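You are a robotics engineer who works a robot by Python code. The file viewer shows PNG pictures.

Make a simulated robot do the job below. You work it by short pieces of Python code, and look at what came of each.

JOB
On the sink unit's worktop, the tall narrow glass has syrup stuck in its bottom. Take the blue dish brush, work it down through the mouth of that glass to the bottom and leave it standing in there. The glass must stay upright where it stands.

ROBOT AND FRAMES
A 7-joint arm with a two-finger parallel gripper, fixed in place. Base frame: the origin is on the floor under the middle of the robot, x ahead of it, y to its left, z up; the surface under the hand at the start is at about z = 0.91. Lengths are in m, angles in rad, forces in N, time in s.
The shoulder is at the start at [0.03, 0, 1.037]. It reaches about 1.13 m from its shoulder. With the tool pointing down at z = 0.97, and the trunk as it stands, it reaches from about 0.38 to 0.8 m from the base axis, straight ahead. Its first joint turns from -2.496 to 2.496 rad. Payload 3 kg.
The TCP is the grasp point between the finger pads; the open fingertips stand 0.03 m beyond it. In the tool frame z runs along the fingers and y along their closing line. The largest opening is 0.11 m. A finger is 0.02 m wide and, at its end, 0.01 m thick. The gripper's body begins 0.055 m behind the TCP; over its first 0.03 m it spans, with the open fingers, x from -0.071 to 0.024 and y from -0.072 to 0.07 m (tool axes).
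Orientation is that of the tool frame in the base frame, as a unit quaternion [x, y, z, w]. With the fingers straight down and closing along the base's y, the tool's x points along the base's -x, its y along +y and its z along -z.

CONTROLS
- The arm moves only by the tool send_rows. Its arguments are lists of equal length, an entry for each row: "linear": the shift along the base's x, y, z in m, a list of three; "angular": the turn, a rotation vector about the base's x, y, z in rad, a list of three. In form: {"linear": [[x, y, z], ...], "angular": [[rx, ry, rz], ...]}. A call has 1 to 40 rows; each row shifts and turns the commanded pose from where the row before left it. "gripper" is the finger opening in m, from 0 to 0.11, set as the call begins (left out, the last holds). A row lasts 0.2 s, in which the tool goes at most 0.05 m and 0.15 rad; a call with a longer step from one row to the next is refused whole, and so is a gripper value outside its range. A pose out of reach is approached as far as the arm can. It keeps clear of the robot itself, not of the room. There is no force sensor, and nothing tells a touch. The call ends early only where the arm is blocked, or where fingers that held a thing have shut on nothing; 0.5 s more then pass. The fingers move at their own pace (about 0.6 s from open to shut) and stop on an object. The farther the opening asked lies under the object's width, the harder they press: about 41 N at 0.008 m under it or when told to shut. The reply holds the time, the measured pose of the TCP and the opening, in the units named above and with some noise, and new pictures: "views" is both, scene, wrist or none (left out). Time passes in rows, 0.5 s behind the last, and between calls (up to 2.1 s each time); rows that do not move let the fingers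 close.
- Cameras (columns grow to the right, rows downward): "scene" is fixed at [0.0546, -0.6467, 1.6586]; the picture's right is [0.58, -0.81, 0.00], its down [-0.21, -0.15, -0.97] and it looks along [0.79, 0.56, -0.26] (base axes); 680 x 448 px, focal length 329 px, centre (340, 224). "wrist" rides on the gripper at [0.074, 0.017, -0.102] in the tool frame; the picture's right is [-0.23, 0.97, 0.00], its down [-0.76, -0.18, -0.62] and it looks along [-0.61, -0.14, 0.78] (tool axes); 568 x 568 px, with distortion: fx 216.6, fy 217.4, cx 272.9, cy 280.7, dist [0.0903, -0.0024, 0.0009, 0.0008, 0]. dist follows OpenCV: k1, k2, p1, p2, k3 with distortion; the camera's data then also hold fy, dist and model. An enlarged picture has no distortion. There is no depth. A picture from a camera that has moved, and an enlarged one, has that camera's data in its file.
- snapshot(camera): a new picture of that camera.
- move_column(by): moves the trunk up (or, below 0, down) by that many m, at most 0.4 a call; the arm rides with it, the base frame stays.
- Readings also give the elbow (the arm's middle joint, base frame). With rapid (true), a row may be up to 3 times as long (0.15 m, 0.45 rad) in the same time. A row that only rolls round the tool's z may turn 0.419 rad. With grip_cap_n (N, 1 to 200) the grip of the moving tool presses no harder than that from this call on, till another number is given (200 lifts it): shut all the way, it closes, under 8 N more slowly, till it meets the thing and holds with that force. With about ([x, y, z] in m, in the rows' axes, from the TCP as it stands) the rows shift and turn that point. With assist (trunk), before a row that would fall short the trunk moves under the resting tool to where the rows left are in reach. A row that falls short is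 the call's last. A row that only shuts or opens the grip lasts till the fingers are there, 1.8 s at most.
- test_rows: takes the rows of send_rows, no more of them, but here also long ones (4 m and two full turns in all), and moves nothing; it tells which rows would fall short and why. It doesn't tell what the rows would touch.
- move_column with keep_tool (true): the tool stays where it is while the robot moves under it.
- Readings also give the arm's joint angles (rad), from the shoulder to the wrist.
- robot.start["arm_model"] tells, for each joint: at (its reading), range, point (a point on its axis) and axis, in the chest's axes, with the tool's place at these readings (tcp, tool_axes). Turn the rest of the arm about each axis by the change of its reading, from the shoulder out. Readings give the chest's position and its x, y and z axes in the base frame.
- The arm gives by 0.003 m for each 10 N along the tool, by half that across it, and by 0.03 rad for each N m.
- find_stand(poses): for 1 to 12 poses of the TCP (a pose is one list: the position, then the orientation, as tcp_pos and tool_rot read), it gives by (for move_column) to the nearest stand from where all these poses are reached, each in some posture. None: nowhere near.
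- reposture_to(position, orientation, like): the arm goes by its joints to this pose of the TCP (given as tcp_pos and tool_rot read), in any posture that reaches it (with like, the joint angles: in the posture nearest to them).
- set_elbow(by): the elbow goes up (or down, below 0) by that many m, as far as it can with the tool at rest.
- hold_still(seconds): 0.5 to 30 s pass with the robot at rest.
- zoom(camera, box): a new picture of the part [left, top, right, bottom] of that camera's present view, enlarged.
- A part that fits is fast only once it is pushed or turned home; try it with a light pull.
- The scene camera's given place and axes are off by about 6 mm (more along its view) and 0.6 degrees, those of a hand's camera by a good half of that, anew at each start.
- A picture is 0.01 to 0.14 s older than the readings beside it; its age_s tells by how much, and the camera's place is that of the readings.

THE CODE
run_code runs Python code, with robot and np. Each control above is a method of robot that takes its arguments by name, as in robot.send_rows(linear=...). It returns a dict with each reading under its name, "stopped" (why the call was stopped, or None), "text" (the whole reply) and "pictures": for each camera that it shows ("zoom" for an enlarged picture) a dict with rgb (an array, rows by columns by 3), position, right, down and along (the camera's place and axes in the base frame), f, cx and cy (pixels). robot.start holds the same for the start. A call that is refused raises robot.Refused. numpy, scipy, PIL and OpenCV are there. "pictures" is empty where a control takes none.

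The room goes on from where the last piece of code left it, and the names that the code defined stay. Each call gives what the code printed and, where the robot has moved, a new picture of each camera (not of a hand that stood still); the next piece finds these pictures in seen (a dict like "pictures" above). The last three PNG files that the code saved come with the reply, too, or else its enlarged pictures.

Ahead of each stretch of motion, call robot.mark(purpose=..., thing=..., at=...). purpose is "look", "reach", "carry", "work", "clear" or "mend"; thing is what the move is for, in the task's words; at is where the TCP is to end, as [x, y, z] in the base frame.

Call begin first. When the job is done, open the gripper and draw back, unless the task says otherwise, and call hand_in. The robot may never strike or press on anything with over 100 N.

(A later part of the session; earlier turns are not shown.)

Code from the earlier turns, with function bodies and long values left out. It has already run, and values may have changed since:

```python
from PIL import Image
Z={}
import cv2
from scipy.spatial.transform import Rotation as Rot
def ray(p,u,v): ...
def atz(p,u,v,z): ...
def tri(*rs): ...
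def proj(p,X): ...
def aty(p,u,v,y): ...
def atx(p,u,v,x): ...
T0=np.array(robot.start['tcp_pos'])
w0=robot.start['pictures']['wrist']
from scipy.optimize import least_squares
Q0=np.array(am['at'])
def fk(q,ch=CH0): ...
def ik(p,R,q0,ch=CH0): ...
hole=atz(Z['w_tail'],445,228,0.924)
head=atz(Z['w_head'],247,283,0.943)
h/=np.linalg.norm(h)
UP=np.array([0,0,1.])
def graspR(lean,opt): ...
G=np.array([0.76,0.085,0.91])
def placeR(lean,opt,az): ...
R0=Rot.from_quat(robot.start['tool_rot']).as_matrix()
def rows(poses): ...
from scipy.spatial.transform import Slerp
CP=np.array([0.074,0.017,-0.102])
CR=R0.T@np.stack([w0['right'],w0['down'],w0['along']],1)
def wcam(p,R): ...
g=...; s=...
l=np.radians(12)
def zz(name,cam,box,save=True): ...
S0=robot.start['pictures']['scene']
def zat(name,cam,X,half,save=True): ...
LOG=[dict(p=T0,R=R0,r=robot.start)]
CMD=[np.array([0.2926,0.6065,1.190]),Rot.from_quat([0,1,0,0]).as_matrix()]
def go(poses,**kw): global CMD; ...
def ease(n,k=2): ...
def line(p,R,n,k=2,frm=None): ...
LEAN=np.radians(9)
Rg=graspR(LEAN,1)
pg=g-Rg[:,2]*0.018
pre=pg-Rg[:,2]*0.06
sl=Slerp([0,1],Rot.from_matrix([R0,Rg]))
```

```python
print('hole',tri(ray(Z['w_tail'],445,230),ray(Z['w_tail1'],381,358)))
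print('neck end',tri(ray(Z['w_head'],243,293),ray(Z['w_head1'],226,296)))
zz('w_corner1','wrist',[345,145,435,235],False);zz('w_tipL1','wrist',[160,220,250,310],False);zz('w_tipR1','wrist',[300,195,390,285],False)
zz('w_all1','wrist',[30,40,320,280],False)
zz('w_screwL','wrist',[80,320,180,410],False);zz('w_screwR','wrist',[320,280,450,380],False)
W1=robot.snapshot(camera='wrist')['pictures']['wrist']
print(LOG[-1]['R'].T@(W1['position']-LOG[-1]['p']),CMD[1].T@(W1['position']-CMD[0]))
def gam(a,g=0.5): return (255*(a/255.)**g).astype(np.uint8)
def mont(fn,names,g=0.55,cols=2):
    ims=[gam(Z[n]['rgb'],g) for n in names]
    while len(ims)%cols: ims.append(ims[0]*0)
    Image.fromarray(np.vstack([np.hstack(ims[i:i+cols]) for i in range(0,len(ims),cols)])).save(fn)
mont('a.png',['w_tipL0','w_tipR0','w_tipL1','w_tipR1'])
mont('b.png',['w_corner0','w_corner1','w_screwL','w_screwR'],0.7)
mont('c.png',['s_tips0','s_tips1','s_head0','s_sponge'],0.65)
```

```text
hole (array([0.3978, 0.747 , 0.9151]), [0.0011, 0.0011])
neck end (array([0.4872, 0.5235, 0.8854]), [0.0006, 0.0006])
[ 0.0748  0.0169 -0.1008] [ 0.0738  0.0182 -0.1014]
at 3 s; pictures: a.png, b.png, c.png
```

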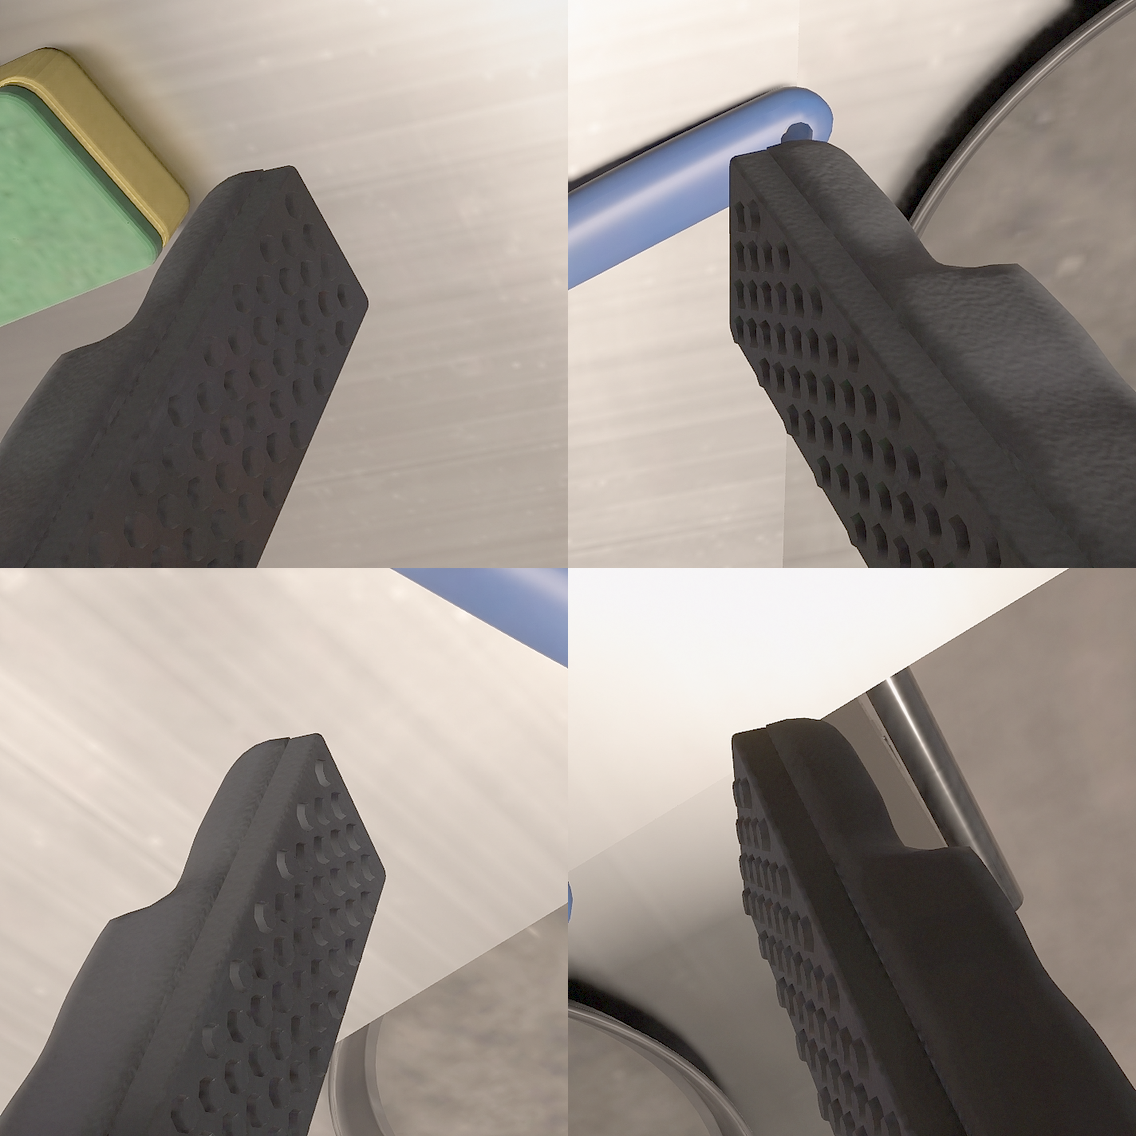

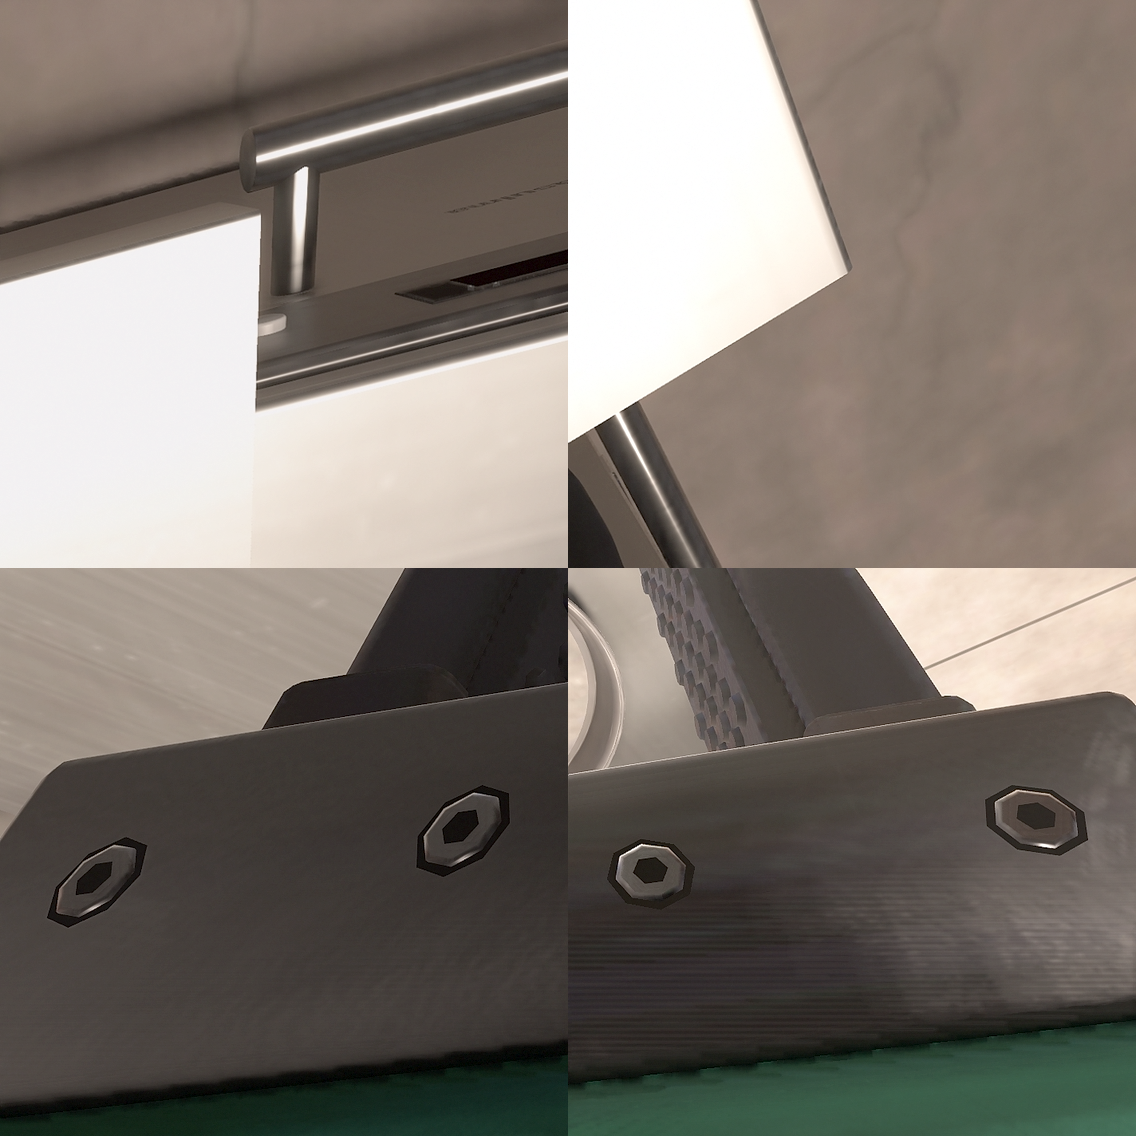

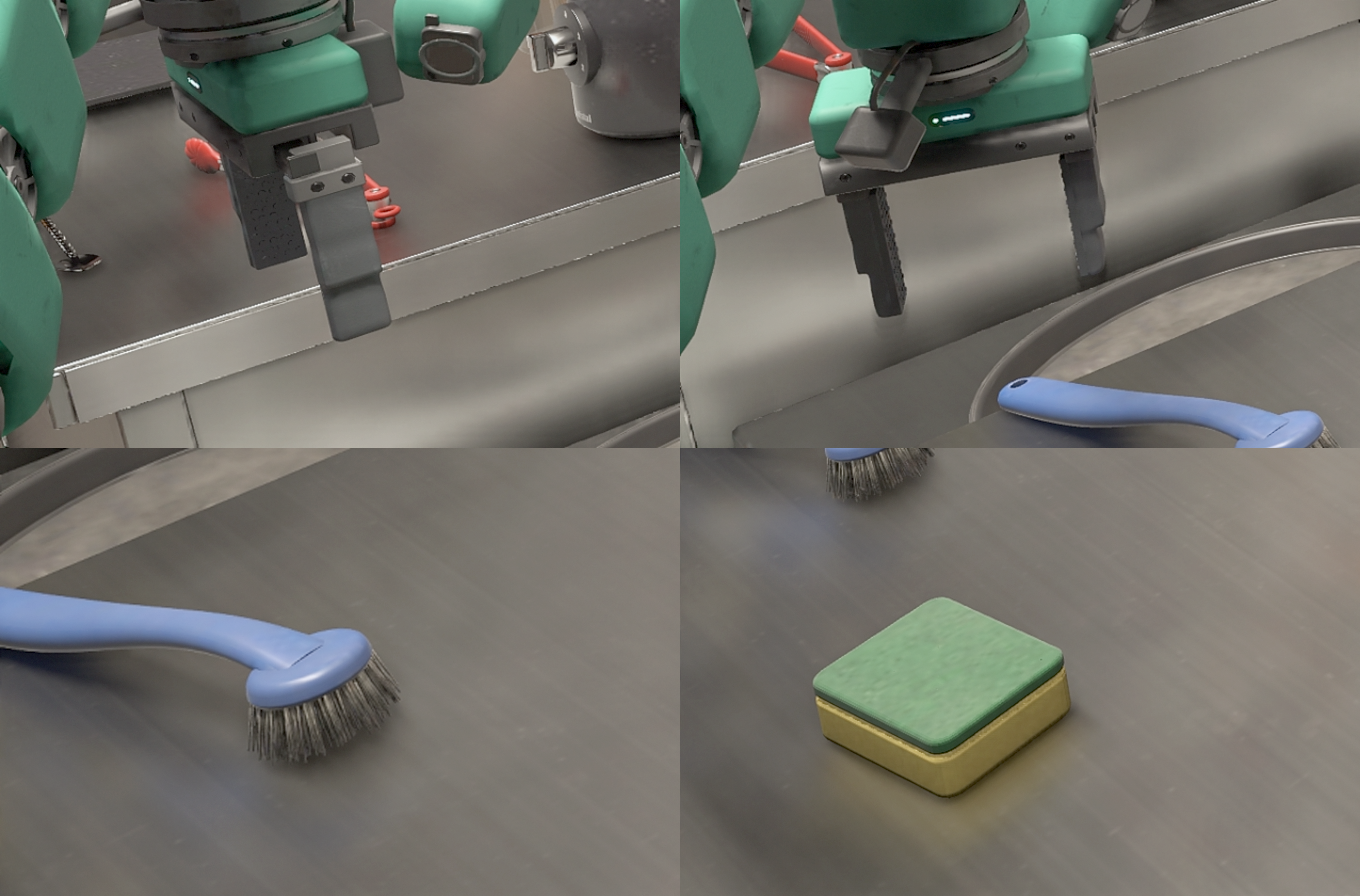

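```python
CR=np.diag([-1,1,-1.])@np.stack([w0['right'],w0['down'],w0['along']],1);CR=Rot.from_matrix(CR).as_matrix()
def camM(p): return Rot.from_matrix(np.stack([p['right'],p['down'],p['along']],1)).as_matrix()
def toolpose(w):
    R=camM(w)@CR.T;return np.array(w['position'])-R@CP,R
Z['w_full0']=w0;Z['w_full1']=W1;Z['s_full']=S0
ST={0:toolpose(w0)+(0.11,),1:toolpose(W1)+(0.075,)}
# (picture, stop, point, u, v, sigma px)
OBS=[('w_tipL0',0,'f+-',293,166,3),('w_tipL0',0,'f--',369,303,3),('w_tipR0',0,'f++',162,157,3),('w_tipR0',0,'f-+',164,340,5),
('w_tipL1',1,'f+-',319,165,3),('w_tipL1',1,'f--',386,308,3),('w_tipR1',1,'f++',165,167,3),
('w_screwL',1,'so-',97,314,4),('w_screwL',1,'si-',463,263,4),('w_screwR',1,'si+',83,306,4),('w_screwR',1,'so+',469,253,4),
('s_tips1',1,'so+',165,177,1.5),('s_tips1',1,'si-',340,146,1.5),('s_tips1',1,'so-',390,137,1.5),('s_tips1',1,'led',256,121,1.5),('w_full1',1,'led',265.5,455,1.5),
('s_tips1',1,'f++',217,316,3),('s_tips1',1,'f-+',226,297,3),('s_tips1',1,'f+-',403,289,3),
('s_tips0',0,'f++',254,270,2),('s_tips0',0,'f-+',307,254,2),
('w_corner0',0,'corner',261,214,2),('w_corner1',1,'corner',284,270,2),
('s_brush',0,'hole',165,185,1.5),('w_tail',0,'hole',445,230,3),('w_tail1',1,'hole',381,358,2),
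('s_brush',0,'neck',425,230,4),('w_head',0,'neck',243,293,4),('w_head1',1,'neck',226,296,6)]
PTS={'corner':[0.267,0.746,0.91],'hole':[0.396,0.746,0.918],'neck':[0.445,0.54,0.945]}
# line points: (picture, stop, line, u, v, sigma)
LOBS=[('s_brush',0,'left',0,273,2),('s_brush',0,'left',300,152,2),('s_brush',0,'left',596,24,2),('w_tail1',1,'left',12,565,2),('w_tail1',1,'left',335,368,2),('w_tail',0,'left',446,90,2),('w_tail',0,'left',433,560,2)]
EXTRA=[];XP={}
def BA():
    global SOL
    P=dict(sc=np.zeros(6),wc=np.zeros(6),fing=np.array([0.01,0.03,0.0008]),scr=np.array([0.02,0.025,0.047,-0.063]),led=np.array([0.024,0.005,-0.085]),room=np.array([0.0]))
    P.update({k:np.array(v,float) for k,v in PTS.items()});P.update({k:np.array(v,float) for k,v in XP.items()});P.update({('st',k):np.zeros(6) for k in ST})
    ks=list(P);ix=np.cumsum([0]+[len(P[k]) for k in ks])
    un=lambda x:{k:x[ix[i]:ix[i+1]] for i,k in enumerate(ks)}
    def res(x,show=False):
        P=un(x);out=[P['sc'][:3]/0.006,P['sc'][3:]/0.008,P['wc'][:3]/0.003,P['wc'][3:]/0.005,(P['fing']-[0.01,0.03,0.0008])/0.0007,P['room']/0.01,[(P['corner'][2]-0.909)/0.003]]
        for k in ST: out+=[P['st',k][:3]/0.0004,P['st',k][3:]/0.001]
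        for n,s,pt,u,v,sg_ in OBS:
            e=(proj(cal(n,s,P),point(pt,s,P))[0]-[u,v]);out.append(e/sg_)
            if show and np.abs(e/sg_).max()>1.3: print('  ',n,pt,e.round(1))
        for n,s,ln,u,v,sg_ in LOBS:
            c=cal(n,s,P);a=P['room'][0];d=np.array([np.cos(a),np.sin(a),0]) if ln=='left' else np.array([np.sin(a),-np.cos(a),0])
            A,B=proj(c,[P['corner'],P['corner']+0.2*d]);t=(B-A)/np.linalg.norm(B-A);e=t[0]*(v-A[1])-t[1]*(u-A[0]);out.append([e/sg_])
            if show and abs(e/sg_)>1.3: print('  ',n,ln,round(e,1))
        for f in EXTRA: out.append(f(P))
        return np.concatenate(out)
    s=least_squares(res,np.concatenate([P[k] for k in ks]),x_scale=0.003);res(s.x,True)
    SOL=un(s.x);sd=un(np.sqrt(np.diag(np.linalg.pinv(s.jac.T@s.jac))))
    print('cost',s.cost,len(s.fun))
    for k in ks:
        if not isinstance(k,tuple): print(k,SOL[k],sd[k])
_M={}
def tpose(s,P=None):
    P=P or SOL;e=P.get(('st',s),np.zeros(6));return ST[s][0]+e[:3],Rot.from_rotvec(e[3:]).as_matrix()@ST[s][1]
SM=camM(S0)
def cal(n,s=0,P=None):
    P=P or SOL;d=dict(Z[n])
    if n[0]=='s': pos=S0['position']+P['sc'][:3];M=Rot.from_rotvec(P['sc'][3:]).as_matrix()@SM
    else:
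        p,R=tpose(s,P);pos=p+R@(CP+P['wc'][:3]);M=R@Rot.from_rotvec(P['wc'][3:]).as_matrix()@CR
    d.update(position=pos,right=M[:,0],down=M[:,1],along=M[:,2]);return d
def point(pt,s,P):
    if pt in PTS: return P[pt]
    sg={'+':1,'-':-1}
    if pt=='led' or pt in XP: x=P[pt]
    elif pt[0]=='f': x=[sg[pt[1]]*P['fing'][0],sg[pt[2]]*(ST[s][2]/2+P['fing'][2]),P['fing'][1]]
    else: x=[P['scr'][0],sg[pt[2]]*P['scr'][1 if pt[1]=='i' else 2],P['scr'][3]]
    p,R=tpose(s,P);return p+R@np.array(x)
BA()
mont('a.png',['w_sponge0','w_all1'],0.8)
zz('s_front','scene',[20,340,130,448]);
```

```text
w_tipR0 f-+ [-0.1 -6.5]
   s_tips1 f+- [ -2.1 -10.7]
   s_tips0 f++ [2.7 0.6]
   s_brush left 2.8
cost 18.103364891891186 94
sc [ 0.0042  0.0059 -0.0026 -0.0005 -0.0037 -0.0071] [0.0044 0.0052 0.0045 0.0033 0.0029 0.0034]
wc [-0.0004  0.0023  0.0016  0.0014 -0.0061  0.0008] [0.0006 0.0003 0.0009 0.0015 0.0026 0.0021]
fing [0.0099 0.0299 0.0009] [0.0002 0.0007 0.0003]
scr [ 0.0233  0.0252  0.046  -0.0641] [0.0006 0.0003 0.0004 0.0009]
led [ 0.0236  0.0063 -0.0877] [0.0017 0.0004 0.001 ]
room [0.0011] [0.0032]
corner [0.2688 0.7485 0.9097] [0.0007 0.0008 0.0014]
hole [0.3954 0.7446 0.9235] [0.0008 0.0012 0.0018]
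neck [0.4503 0.5392 0.9449] [0.0015 0.0009 0.0023]
at 3 s; pictures: a.png, s_front.png
```

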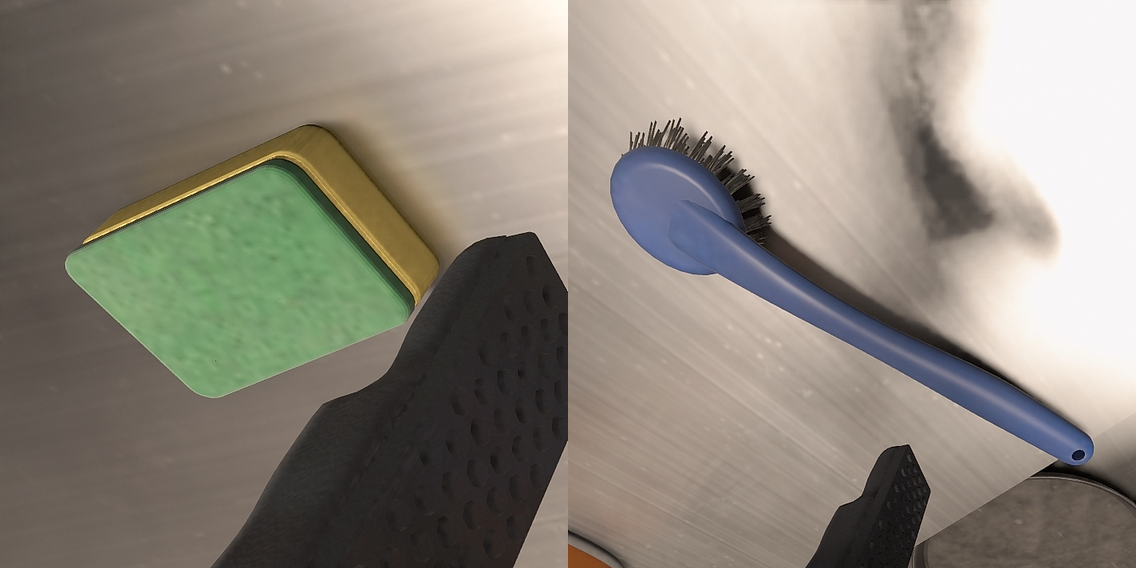

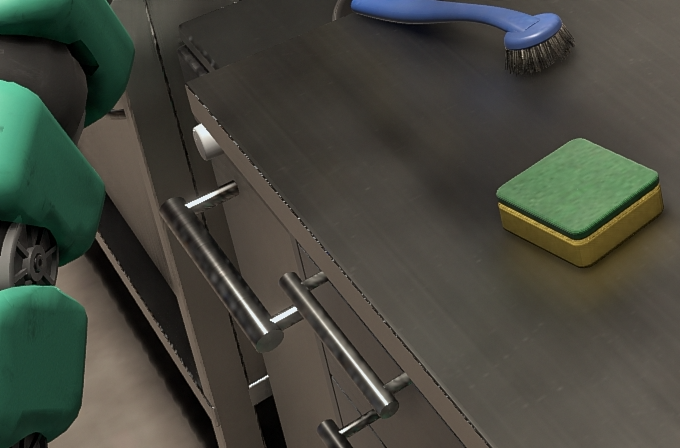

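```python
OBS=[o for o in OBS if not (o[0]=='s_tips1' and o[2]=='f+-')]
OBS+=[('s_front',1,'corner',186,85,1.5)]
LOBS+=[('s_front',1,'front',491,447,1.5),('w_sponge0',0,'front',0,0,1e6),('w_wide',0,'front',10,210,2)]
BA()
from scipy.interpolate import PchipInterpolator as PC, CubicSpline
def bluemask(rgb):
    a=cv2.GaussianBlur(rgb.astype(np.float32),(0,0),0.8);return ((a[...,2]-a[...,0])>0.12*(a[...,2]+20)).astype(np.uint8)
def outline(n,step=10,keep=None):
    m=bluemask(Z[n]['rgb']);cs,_=cv2.findContours(m,cv2.RETR_EXTERNAL,cv2.CHAIN_APPROX_NONE);c=max(cs,key=len)[::step,0].astype(float)
    H,W=m.shape;c=c[(c[:,0]>2)&(c[:,1]>2)&(c[:,0]<W-3)&(c[:,1]<H-3)]
    return c if keep is None else c[keep(c)]
SS=np.array([0,0.03,0.06,0.09,0.12,0.15,0.18,0.208])
th=np.linspace(0,2*np.pi,24,endpoint=False)
def parts(b):
    zc,a,t=b[0:8],b[8:16],b[16:24];hs,hz,ha,hb,ht,tilt=b[24:30]
    ss=np.linspace(0,0.208,15);zc=CubicSpline(SS,zc)(ss);a=CubicSpline(SS,a)(ss);t=CubicSpline(SS,t)(ss)
    rg=[np.stack([s+0*th,aa*np.cos(th),z+tt*np.sin(th)],1) for s,z,aa,tt in zip(ss,zc,a,t)]
    out=[np.vstack([u,v]) for u,v in zip(rg,rg[1:])]
    out.append(np.vstack([np.stack([-a[0]*np.sin(f)+0*th,a[0]*np.cos(f)*np.cos(th),zc[0]+t[0]*np.cos(f)*np.sin(th)],1) for f in (0,0.5,0.9,1.3)]))
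    e1=np.array([np.cos(tilt),0,np.sin(tilt)]);e3=np.array([-np.sin(tilt),0,np.cos(tilt)])
    out.append(np.vstack([np.array([hs,0,hz])+np.outer((ha-d)*np.cos(th),e1)+np.outer((hb-d)*np.sin(th),[0,1,0])+k*ht*e3 for k,d in ((-1,0.001),(-0.5,0),(0.3,0),(0.8,0.002),(1,0.005))]))
    return out
def sdist(cam,prts,o,R,pts):
    D=[]
    for p in prts:
        uv=proj(cam,o+p@R.T);hl=uv[cv2.convexHull(uv.astype(np.float32),returnPoints=False)[:,0]]
        e=np.roll(hl,-1,0)-hl;L=np.linalg.norm(e,axis=1)+1e-9;d=pts[:,None]-hl[None]
        tt=np.clip((d*e).sum(2)/L**2,0,1);dist=np.linalg.norm(d-tt[...,None]*e,axis=2).min(1)
        cr=d[...,0]*e[:,1]-d[...,1]*e[:,0];ins=(cr<=0).all(1)|(cr>=0).all(1)
        D.append(np.where(ins,-dist,dist))
    return np.min(D,0)
V=[('s_brush',0,outline('s_brush',8)),('w_brush',0,outline('w_brush',10,lambda c:~((c[:,0]>438)&(c[:,1]>172)))),('w_all1',1,outline('w_all1',10))]
b0=np.r_[[0.008,0.01,0.014,0.02,0.028,0.033,0.035,0.033],[0.009,0.011,0.013,0.012,0.009,0.008,0.008,0.009],[0.006,0.007,0.008,0.008,0.007,0.006,0.006,0.005],0.212,0.03,0.022,0.02,0.005,0.1]
def bpose(x): return np.array([x[0],x[1],0.91]),(Rot.from_euler('z',x[2])*Rot.from_euler('x',x[3])).as_matrix()
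cams=[cal(n,s) for n,s,_ in V]
def f(x):
    o,R=bpose(x);pr=parts(x[4:])
    return np.concatenate([sdist(c,pr,o,R,v[2]) for c,v in zip(cams,V)]+[(x[4:-1]-b0[:-1])/0.005,[x[3]/0.1]])
s_=least_squares(f,np.r_[0.3954,0.7446,np.radians(-75),0,b0],loss='soft_l1',x_scale=np.r_[.002,.002,.01,.05,[.002]*29,.05],max_nfev=30)
BX=s_.x;B=BX[4:];print(s_.cost,len(s_.fun),BX[:2],np.degrees(BX[2:4]));print(B[:8],B[8:16],B[16:24],B[24:],sep='\n')
def draw(n,s,prts,o,R,g=0.8,im=None,col=(255,255,0)):
    im=gam(Z[n]['rgb'],g).copy() if im is None else im;c=cal(n,s);m=np.zeros(im.shape[:2],np.uint8)
    for p in prts: cv2.fillConvexPoly(m,cv2.convexHull(np.round(proj(c,o+p@R.T)).astype(np.int32)),1)
    cv2.drawContours(im,cv2.findContours(m,cv2.RETR_EXTERNAL,cv2.CHAIN_APPROX_NONE)[0],-1,col,1);return im
o,R=bpose(BX)
Image.fromarray(draw('s_brush',0,parts(B),o,R)).save('a.png')
Image.fromarray(np.hstack([draw('w_brush',0,parts(B),o,R),draw('w_all1',1,parts(B),o,R)])).save('b.png')
```

```text
s_tips0 f++ [2.6 0.4]
   s_brush left 2.6
cost 11.632396994544612 97
sc [ 0.0036  0.0045 -0.0023 -0.0001 -0.0015 -0.0082] [0.0035 0.0051 0.0043 0.0029 0.0026 0.0025]
wc [-0.0009  0.0023  0.0019  0.0015 -0.0047  0.001 ] [0.0006 0.0003 0.0009 0.0015 0.0024 0.002 ]
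fing [0.0098 0.0299 0.0008] [0.0002 0.0007 0.0003]
scr [ 0.023   0.0252  0.046  -0.0638] [0.0006 0.0003 0.0004 0.0009]
led [ 0.0232  0.0062 -0.0874] [0.0017 0.0004 0.001 ]
room [0.0005] [0.0025]
corner [0.2688 0.7488 0.9088] [0.0006 0.0008 0.0013]
hole [0.3953 0.7446 0.9231] [0.0008 0.0012 0.0017]
neck [0.4503 0.5392 0.9443] [0.0015 0.0009 0.0023]
37.58703850994281 311 [0.3944 0.7434] [-74.4528   2.2194]
[0.0089 0.0123 0.0155 0.021  0.0276 0.0333 0.0354 0.0325]
[0.0105 0.0118 0.0118 0.0105 0.0083 0.0076 0.0087 0.0108]
[0.0077 0.0083 0.0084 0.0077 0.0064 0.0059 0.0067 0.0066]
[0.211  0.0302 0.0201 0.0206 0.0051 0.1345]
at 3 s; pictures: a.png, b.png
```

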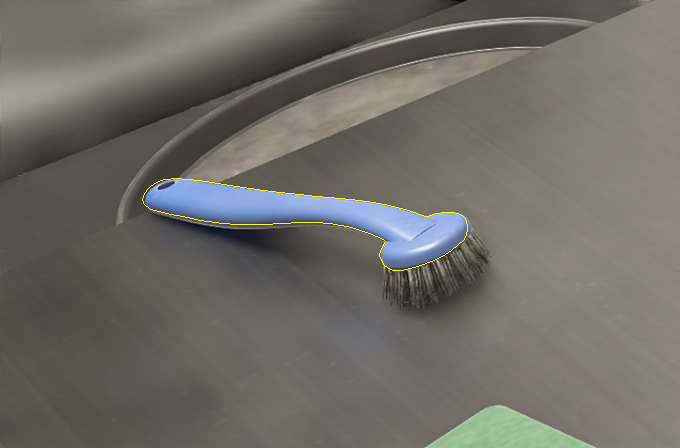

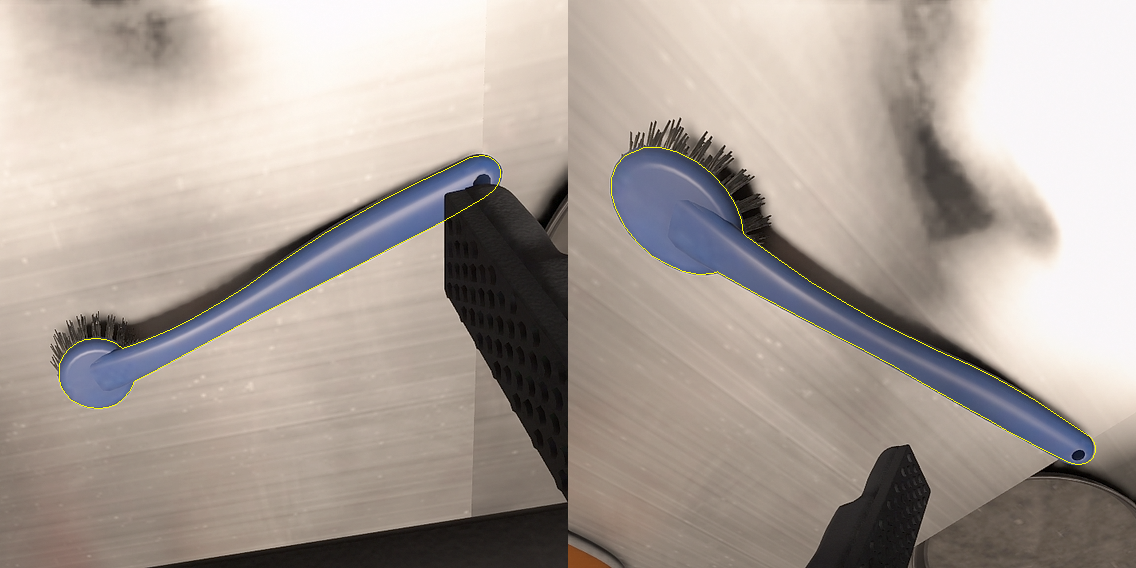

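```python
bo,bR=bpose(BX);h=bR[:,0].copy()
g=bo+bR@np.array([0.057,0,0.0148]);print(g)
LEAN=np.radians(7);Rg=graspR(LEAN,1);pg=g-Rg[:,2]*0.0197;print(pg)
def bez(C,t):
    C=[np.array(c,float) for c in C]
    while len(C)>1: C=[a+(b-a)*t for a,b in zip(C,C[1:])]
    return C[0]
sl=Slerp([0,1],Rot.from_matrix([CMD[1],Rg]))
n=12;ts=ease(n,3);tr=np.r_[ease(8,2),np.ones(n-8)]
path=[(bez([CMD[0],pg+UP*0.07,pg+UP*0.035,pg],t),sl(min(1,u)).as_matrix()) for t,u in zip(ts,tr)]
tx=robot.test_rows(**rows([tuple(CMD)]+path))['text'];print(tx)
if tx.startswith('every'):
    robot.mark(purpose='reach',thing='blue dish brush',at=[float(v) for v in pg])
    r=go(path,gripper=0.055)
    Z['w_full2']=robot.snapshot(camera='wrist')['pictures']['wrist'];ST[2]=toolpose(Z['w_full2'])+(0.055,);print(ST[2])
    zz('w_g2','wrist',[180,140,360,320]);zat('s_g2','scene',pg+h*0.04,35)
```

```text
[0.4091 0.6884 0.9248]
[0.4097 0.686  0.9443]
every row is in reach
clock: 6.2
tcp_pos: [0.4094, 0.6867, 0.9419]
tool_rot: [0.794, -0.606, -0.048, -0.034]
opening: 0.055
joint angles: [-0.979, 0.524, -0.038, -0.009, 0.086, 0.508, -0.784]
elbow: [0.3047, 0.451, 1.2246]
joints allow a turn about the tool's z of: [3.84, -2.269]
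trunk travel left (down, up): [-0.416, 0.074]
chest position: [0.0004, 0.0008, 1.1223]
chest axes: [[1.0, 0.0002, -0.0005], [-0.0002, 1.0, 0.0], [0.0005, 0.0, 1.0]]
err [-0.0003  0.0007 -0.0024] [-0.0055  0.0028 -0.0041]
(array([0.4097, 0.6865, 0.9413]), array([[ 0.2613, -0.9647, -0.0339],
       [-0.958 , -0.2635,  0.113 ],
       [-0.1179,  0.0029, -0.993 ]]), 0.055)
at 6 s; pictures: scene, wrist, w_g2.png, s_g2.png
```

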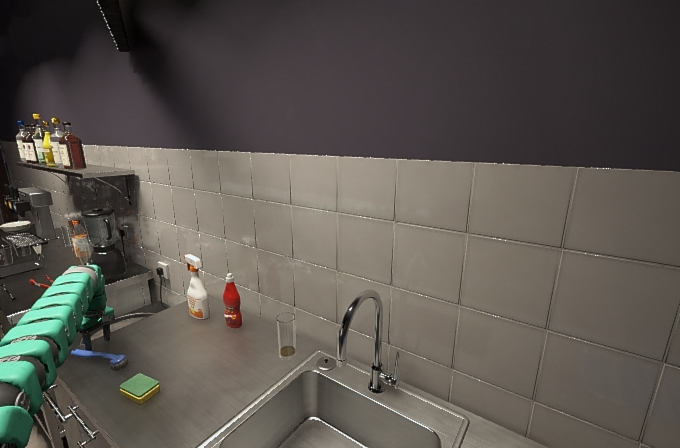

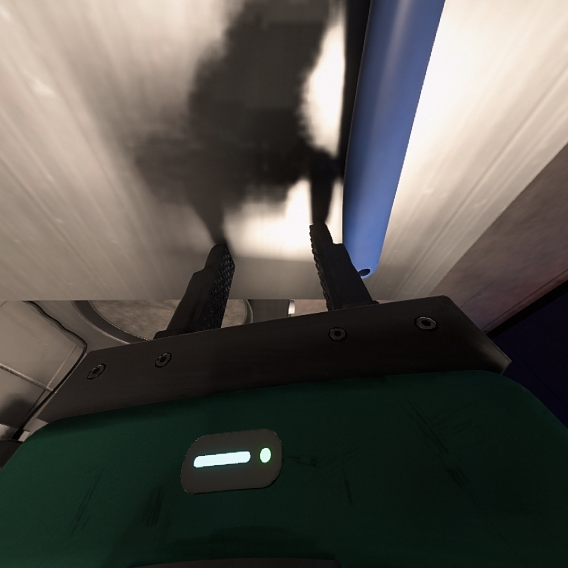

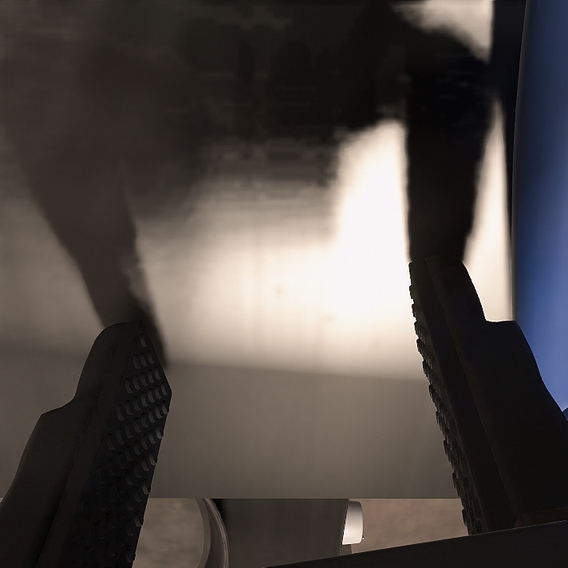

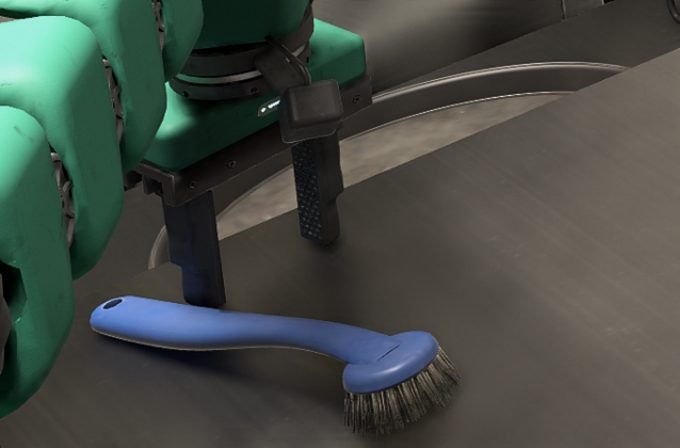

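```python
zz('s_b2','scene',[65,335,135,380]);zz('w_b2','wrist',[270,10,520,300]);zz('s_glass3','scene',[258,305,316,365],False)
print('glass diff',np.abs(Z['s_glass3']['rgb'].astype(int)-Z['s_glass2']['rgb']).mean())
def fitpose(V,o0,R0_,prior=None):
    cams=[cal(n,s) for n,s,_ in V];pr=parts(B)
    def f(x):
        R=R0_@Rot.from_rotvec(x[3:]).as_matrix()
        return np.concatenate([sdist(c,pr,o0+R0_@x[:3],R,v[2]) for c,v in zip(cams,V)]+[x/(prior if prior is not None else 10)])
    s=least_squares(f,np.zeros(6),loss='soft_l1',x_scale=[.002]*3+[.02]*3);x=s.x
    print('fit',round(s.cost,1),len(s.fun),x[:3],np.degrees(x[3:]))
    return o0+R0_@x[:3],R0_@Rot.from_rotvec(x[3:]).as_matrix()
c=cal('s_g2',2);a=atz(c,112,304,0.9231);b=atz(c,386,353,0.9443);print(a,b,atz(cal('w_full2',2),364,272,0.9231),np.linalg.norm(a-b))
yaw=np.arctan2(*(b-a)[[1,0]]);print(np.degrees(yaw))
V=[('s_b2',2,outline('s_b2',10)),('w_b2',2,outline('w_b2',14,lambda c:c[:,1]<400))]
bo,bR=fitpose(V,np.r_[a[:2],0.91],(Rot.from_euler('z',yaw)*Rot.from_euler('x',BX[3])).as_matrix())
print(bo,Rot.from_matrix(bR).as_euler('ZYX',degrees=True))
Image.fromarray(draw('s_b2',2,parts(B),bo,bR)).save('a.png');Image.fromarray(draw('w_b2',2,parts(B),bo,bR)).save('b.png');mont('c.png',['s_glass2','s_glass3'],0.9)
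```

```text
glass diff 0.892875744047619
[0.3417 0.7031 0.9231] [0.4003 0.4998 0.9443] [0.3434 0.7013 0.9231] 0.21261603672631751
-73.91463263689549
fit 494217.0 217 [-0.0001  0.     -0.0001] [-0.0968  0.0472  0.1041]
[0.3417 0.7032 0.9099] [-73.8088   0.0432   2.1226]
code11:43: RuntimeWarning: invalid value encountered in cast
  for p in prts: cv2.fillConvexPoly(m,cv2.convexHull(np.round(proj(c,o+p@R.T)).astype(np.int32)),1)
at 6 s; pictures: a.png, b.png, c.png
```

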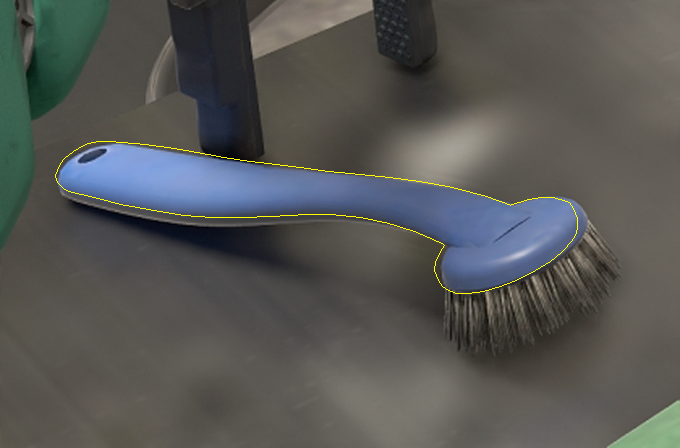

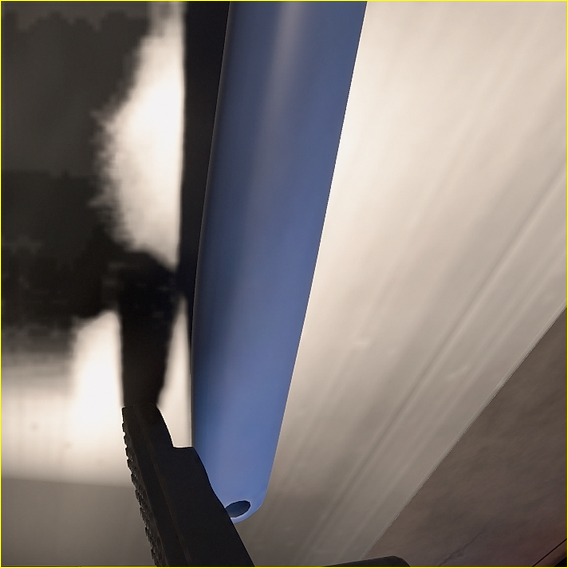

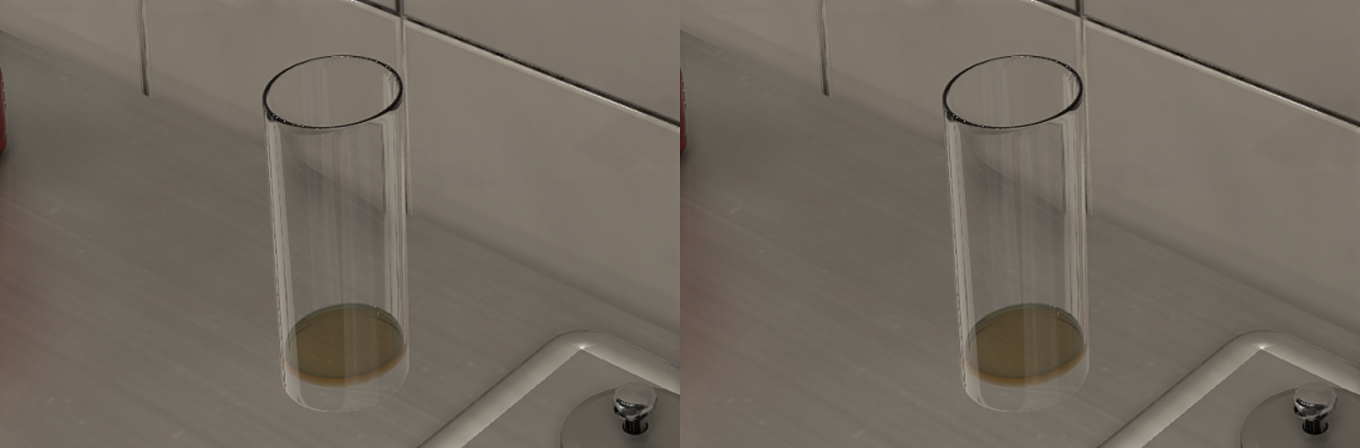

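```python
_sd=sdist;_dr=draw
def front(cam,prts,o,R): return [p for p in prts if ((o+p@R.T-cam['position'])@cam['along']).min()>0.025]
def sdist(cam,prts,o,R,pts): return _sd(cam,front(cam,prts,o,R),o,R,pts)
def draw(n,s,prts,o,R,**k): return _dr(n,s,front(cal(n,s),prts,o,R),o,R,**k)
bo,bR=fitpose(V,bo,bR)
print(bo,Rot.from_matrix(bR).as_euler('ZYX',degrees=True))
h=bR[:,0].copy();h[2]=0;h/=np.linalg.norm(h)
g=bo+bR@np.array([0.055,0,0.0146]);print(g)
LEAN=np.radians(-7.7);Rg=graspR(LEAN,1);pg=g-Rg[:,2]*0.02;pg[2]=0.9455;print(pg)
sl=Slerp([0,1],Rot.from_matrix([CMD[1],Rg]))
n=12;ts=ease(n,2);a=CMD[0]
path=[(bez([a,a+UP*0.035,a+UP*0.06,pg+UP*0.06,pg+UP*0.035,pg],t),sl(min(1,max(0,(t-0.1)/0.7))).as_matrix()) for t in ts]
for p,R in path: print(((p+R@[0,0.035,0.03]-g)@bR)[1:],((p+R@[0,-0.035,0.03]-g)@bR)[1:])
tx=robot.test_rows(**rows([tuple(CMD)]+path))['text'];print(tx)
if tx.startswith('every') and np.linalg.norm(g-[0.358,0.649,0.924])<0.006:
    robot.mark(purpose='mend',thing='blue dish brush',at=[float(v) for v in pg])
    r=go(path,gripper=0.06)
    Z['w_full3']=robot.snapshot(camera='wrist')['pictures']['wrist'];ST[3]=toolpose(Z['w_full3'])+(0.06,);print(ST[3])
    zz('w_g3','wrist',[180,140,360,320]);zat('s_g3','scene',pg+h*0.04,35)
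```

```text
fit 2775.3 217 [-0.0046  0.0018 -0.0018] [0.7656 0.6156 0.7006]
[0.3422 0.7081 0.9082] [-73.082    0.6276   2.8925]
[0.3576 0.6552 0.9222]
[0.3568 0.6577 0.9455]
[ 0.0238 -0.0036] [ 0.0937 -0.0072]
[0.0238 0.0084] [0.0937 0.0049]
[0.0214 0.0217] [0.0913 0.0182]
[0.0157 0.0318] [0.0856 0.0283]
[0.007  0.0385] [0.0769 0.035 ]
[-0.0035  0.0413] [0.0664 0.0378]
[-0.0141  0.0401] [0.0558 0.0366]
[-0.0234  0.0348] [0.0465 0.0313]
[-0.0301  0.0256] [0.0398 0.0221]
[-0.0338  0.0128] [0.0361 0.0092]
[-0.035   0.0008] [ 0.0349 -0.0028]
[-0.0353 -0.0046] [ 0.0346 -0.0081]
every row is in reach
at 6 s; pictures: scene, wrist
```

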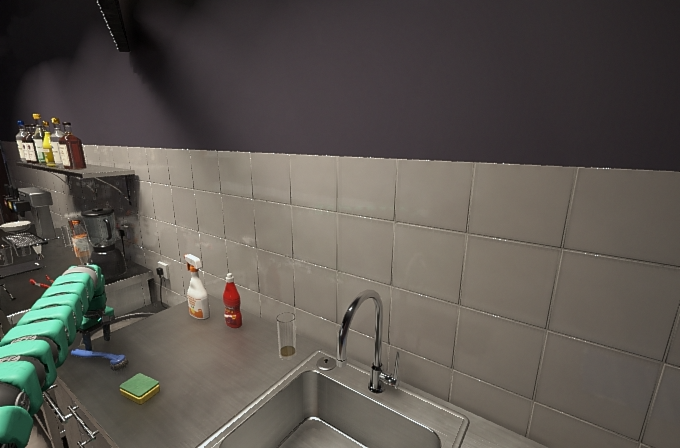

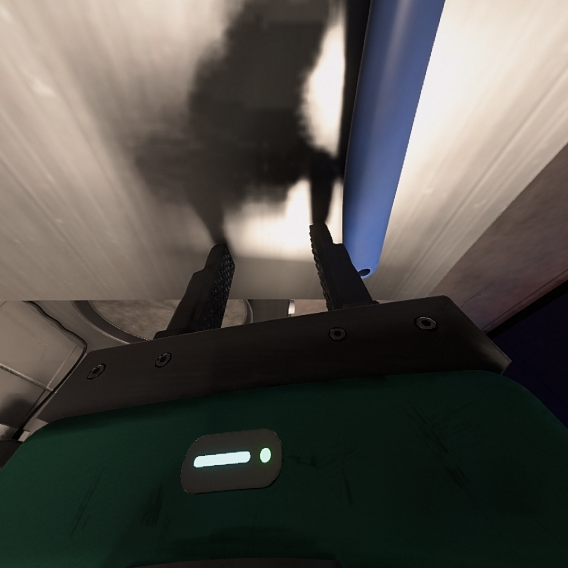

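```python
hole=np.array([0.3427,0.7019,0.9231]);neck=np.array([0.4008,0.4995,0.9443])
h=neck-hole;h[2]=0;h/=np.linalg.norm(h)
g=hole+h*0.056;g[2]=0.9245
Rg=graspR(LEAN,1);pg=g-Rg[:,2]*0.02;pg[2]=0.9452;print(pg)
sl=Slerp([0,1],Rot.from_matrix([CMD[1],Rg]));a=CMD[0]
path=[(bez([a,a+UP*0.035,a+UP*0.06,pg+UP*0.06,pg+UP*0.035,pg],t),sl(min(1,max(0,(t-0.1)/0.7))).as_matrix()) for t in ease(11,2)]
robot.mark(purpose='mend',thing='blue dish brush',at=[float(v) for v in pg])
r=go(path,gripper=0.055)
Z['w_full3']=robot.snapshot(camera='wrist')['pictures']['wrist'];ST[3]=toolpose(Z['w_full3'])+(0.055,);print(ST[3])
zz('w_g3','wrist',[180,140,360,320]);zat('s_g3','scene',pg+h*0.04,35);
```

```text
[0.3574 0.6506 0.9452]
clock: 8.7
tcp_pos: [0.356, 0.652, 0.9428]
tool_rot: [0.796, -0.602, 0.053, 0.042]
opening: 0.055
joint angles: [-1.005, 0.492, -0.093, 0.037, -0.063, 0.541, -0.658]
elbow: [0.2579, 0.4702, 1.25]
joints allow a turn about the tool's z of: [3.84, -2.269]
trunk travel left (down, up): [-0.416, 0.074]
chest position: [0.0005, 0.0012, 1.1223]
chest axes: [[1.0, 0.0001, -0.0005], [-0.0001, 1.0, -0.0004], [0.0005, 0.0004, 1.0]]
err [-0.0014  0.0014 -0.0024] [-0.0017  0.0027 -0.004 ]
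(array([0.3571, 0.6512, 0.943 ]), array([[ 0.2674, -0.963 ,  0.0339],
       [-0.9542, -0.2696, -0.1294],
       [ 0.1338,  0.0023, -0.991 ]]), 0.055)
at 9 s; pictures: scene, wrist, w_g3.png, s_g3.png
```

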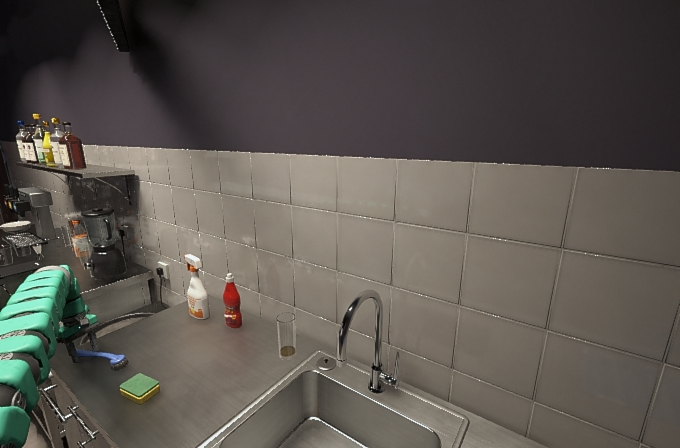

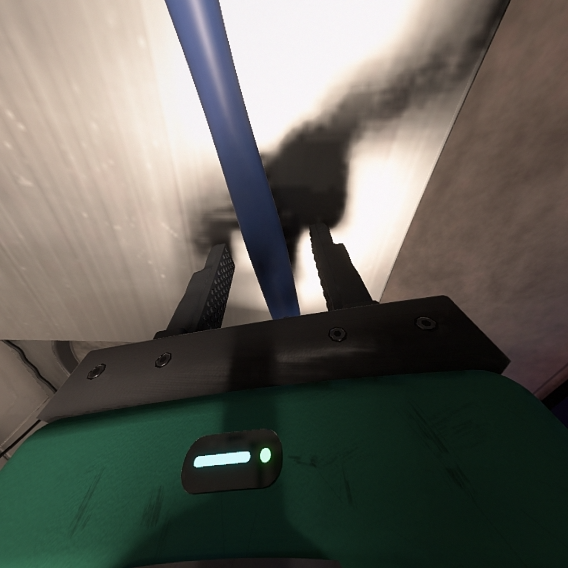

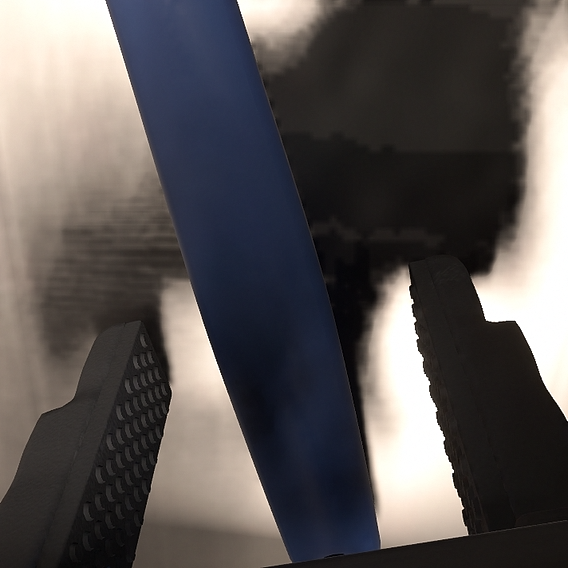

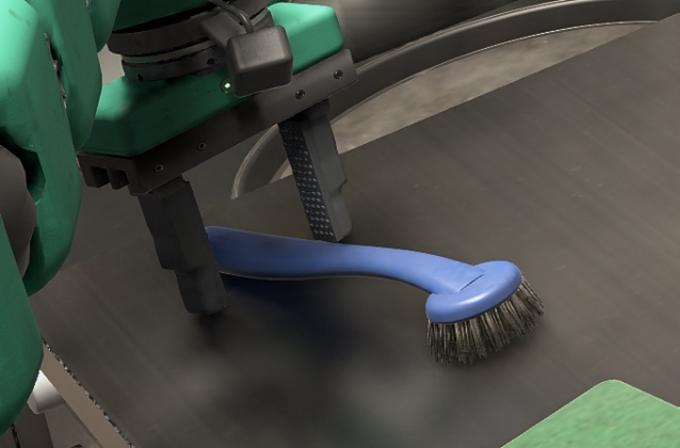

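```python
zz('w_h3','wrist',[120,30,380,320],False)
robot.mark(purpose='reach',thing='blue dish brush',at=[float(v) for v in pg])
r=go([tuple(CMD)],gripper=0.0)
def stop(k,op):
    Z['w_full%d'%k]=robot.snapshot(camera='wrist')['pictures']['wrist'];ST[k]=toolpose(Z['w_full%d'%k])+(op,);print('true-cmd',ST[k][0]-CMD[0],Rot.from_matrix(ST[k][1]@CMD[1].T).as_rotvec())
stop(4,r['opening'])
zz('w_h4','wrist',[120,30,380,320],False)
zz('w_g4','wrist',[180,140,360,320]);zat('s_g4','scene',pg+h*0.04,35);
```

```text
clock: 9.7
tcp_pos: [0.3557, 0.6517, 0.9433]
tool_rot: [0.796, -0.602, 0.053, 0.042]
opening: 0.0241
joint angles: [-1.005, 0.49, -0.093, 0.038, -0.063, 0.541, -0.658]
elbow: [0.2607, 0.4708, 1.2538]
joints allow a turn about the tool's z of: [3.84, -2.269]
trunk travel left (down, up): [-0.416, 0.074]
chest position: [0.0004, 0.0009, 1.1223]
chest axes: [[1.0, 0.0, -0.0004], [0.0, 1.0, -0.0001], [0.0004, 0.0001, 1.0]]
err [-0.0017  0.0011 -0.0019] [-0.0017  0.0027 -0.004 ]
true-cmd [-0.0005  0.0002 -0.0018] [ 0.0003  0.0018 -0.0066]
at 10 s; pictures: scene, wrist, w_g4.png, s_g4.png
```

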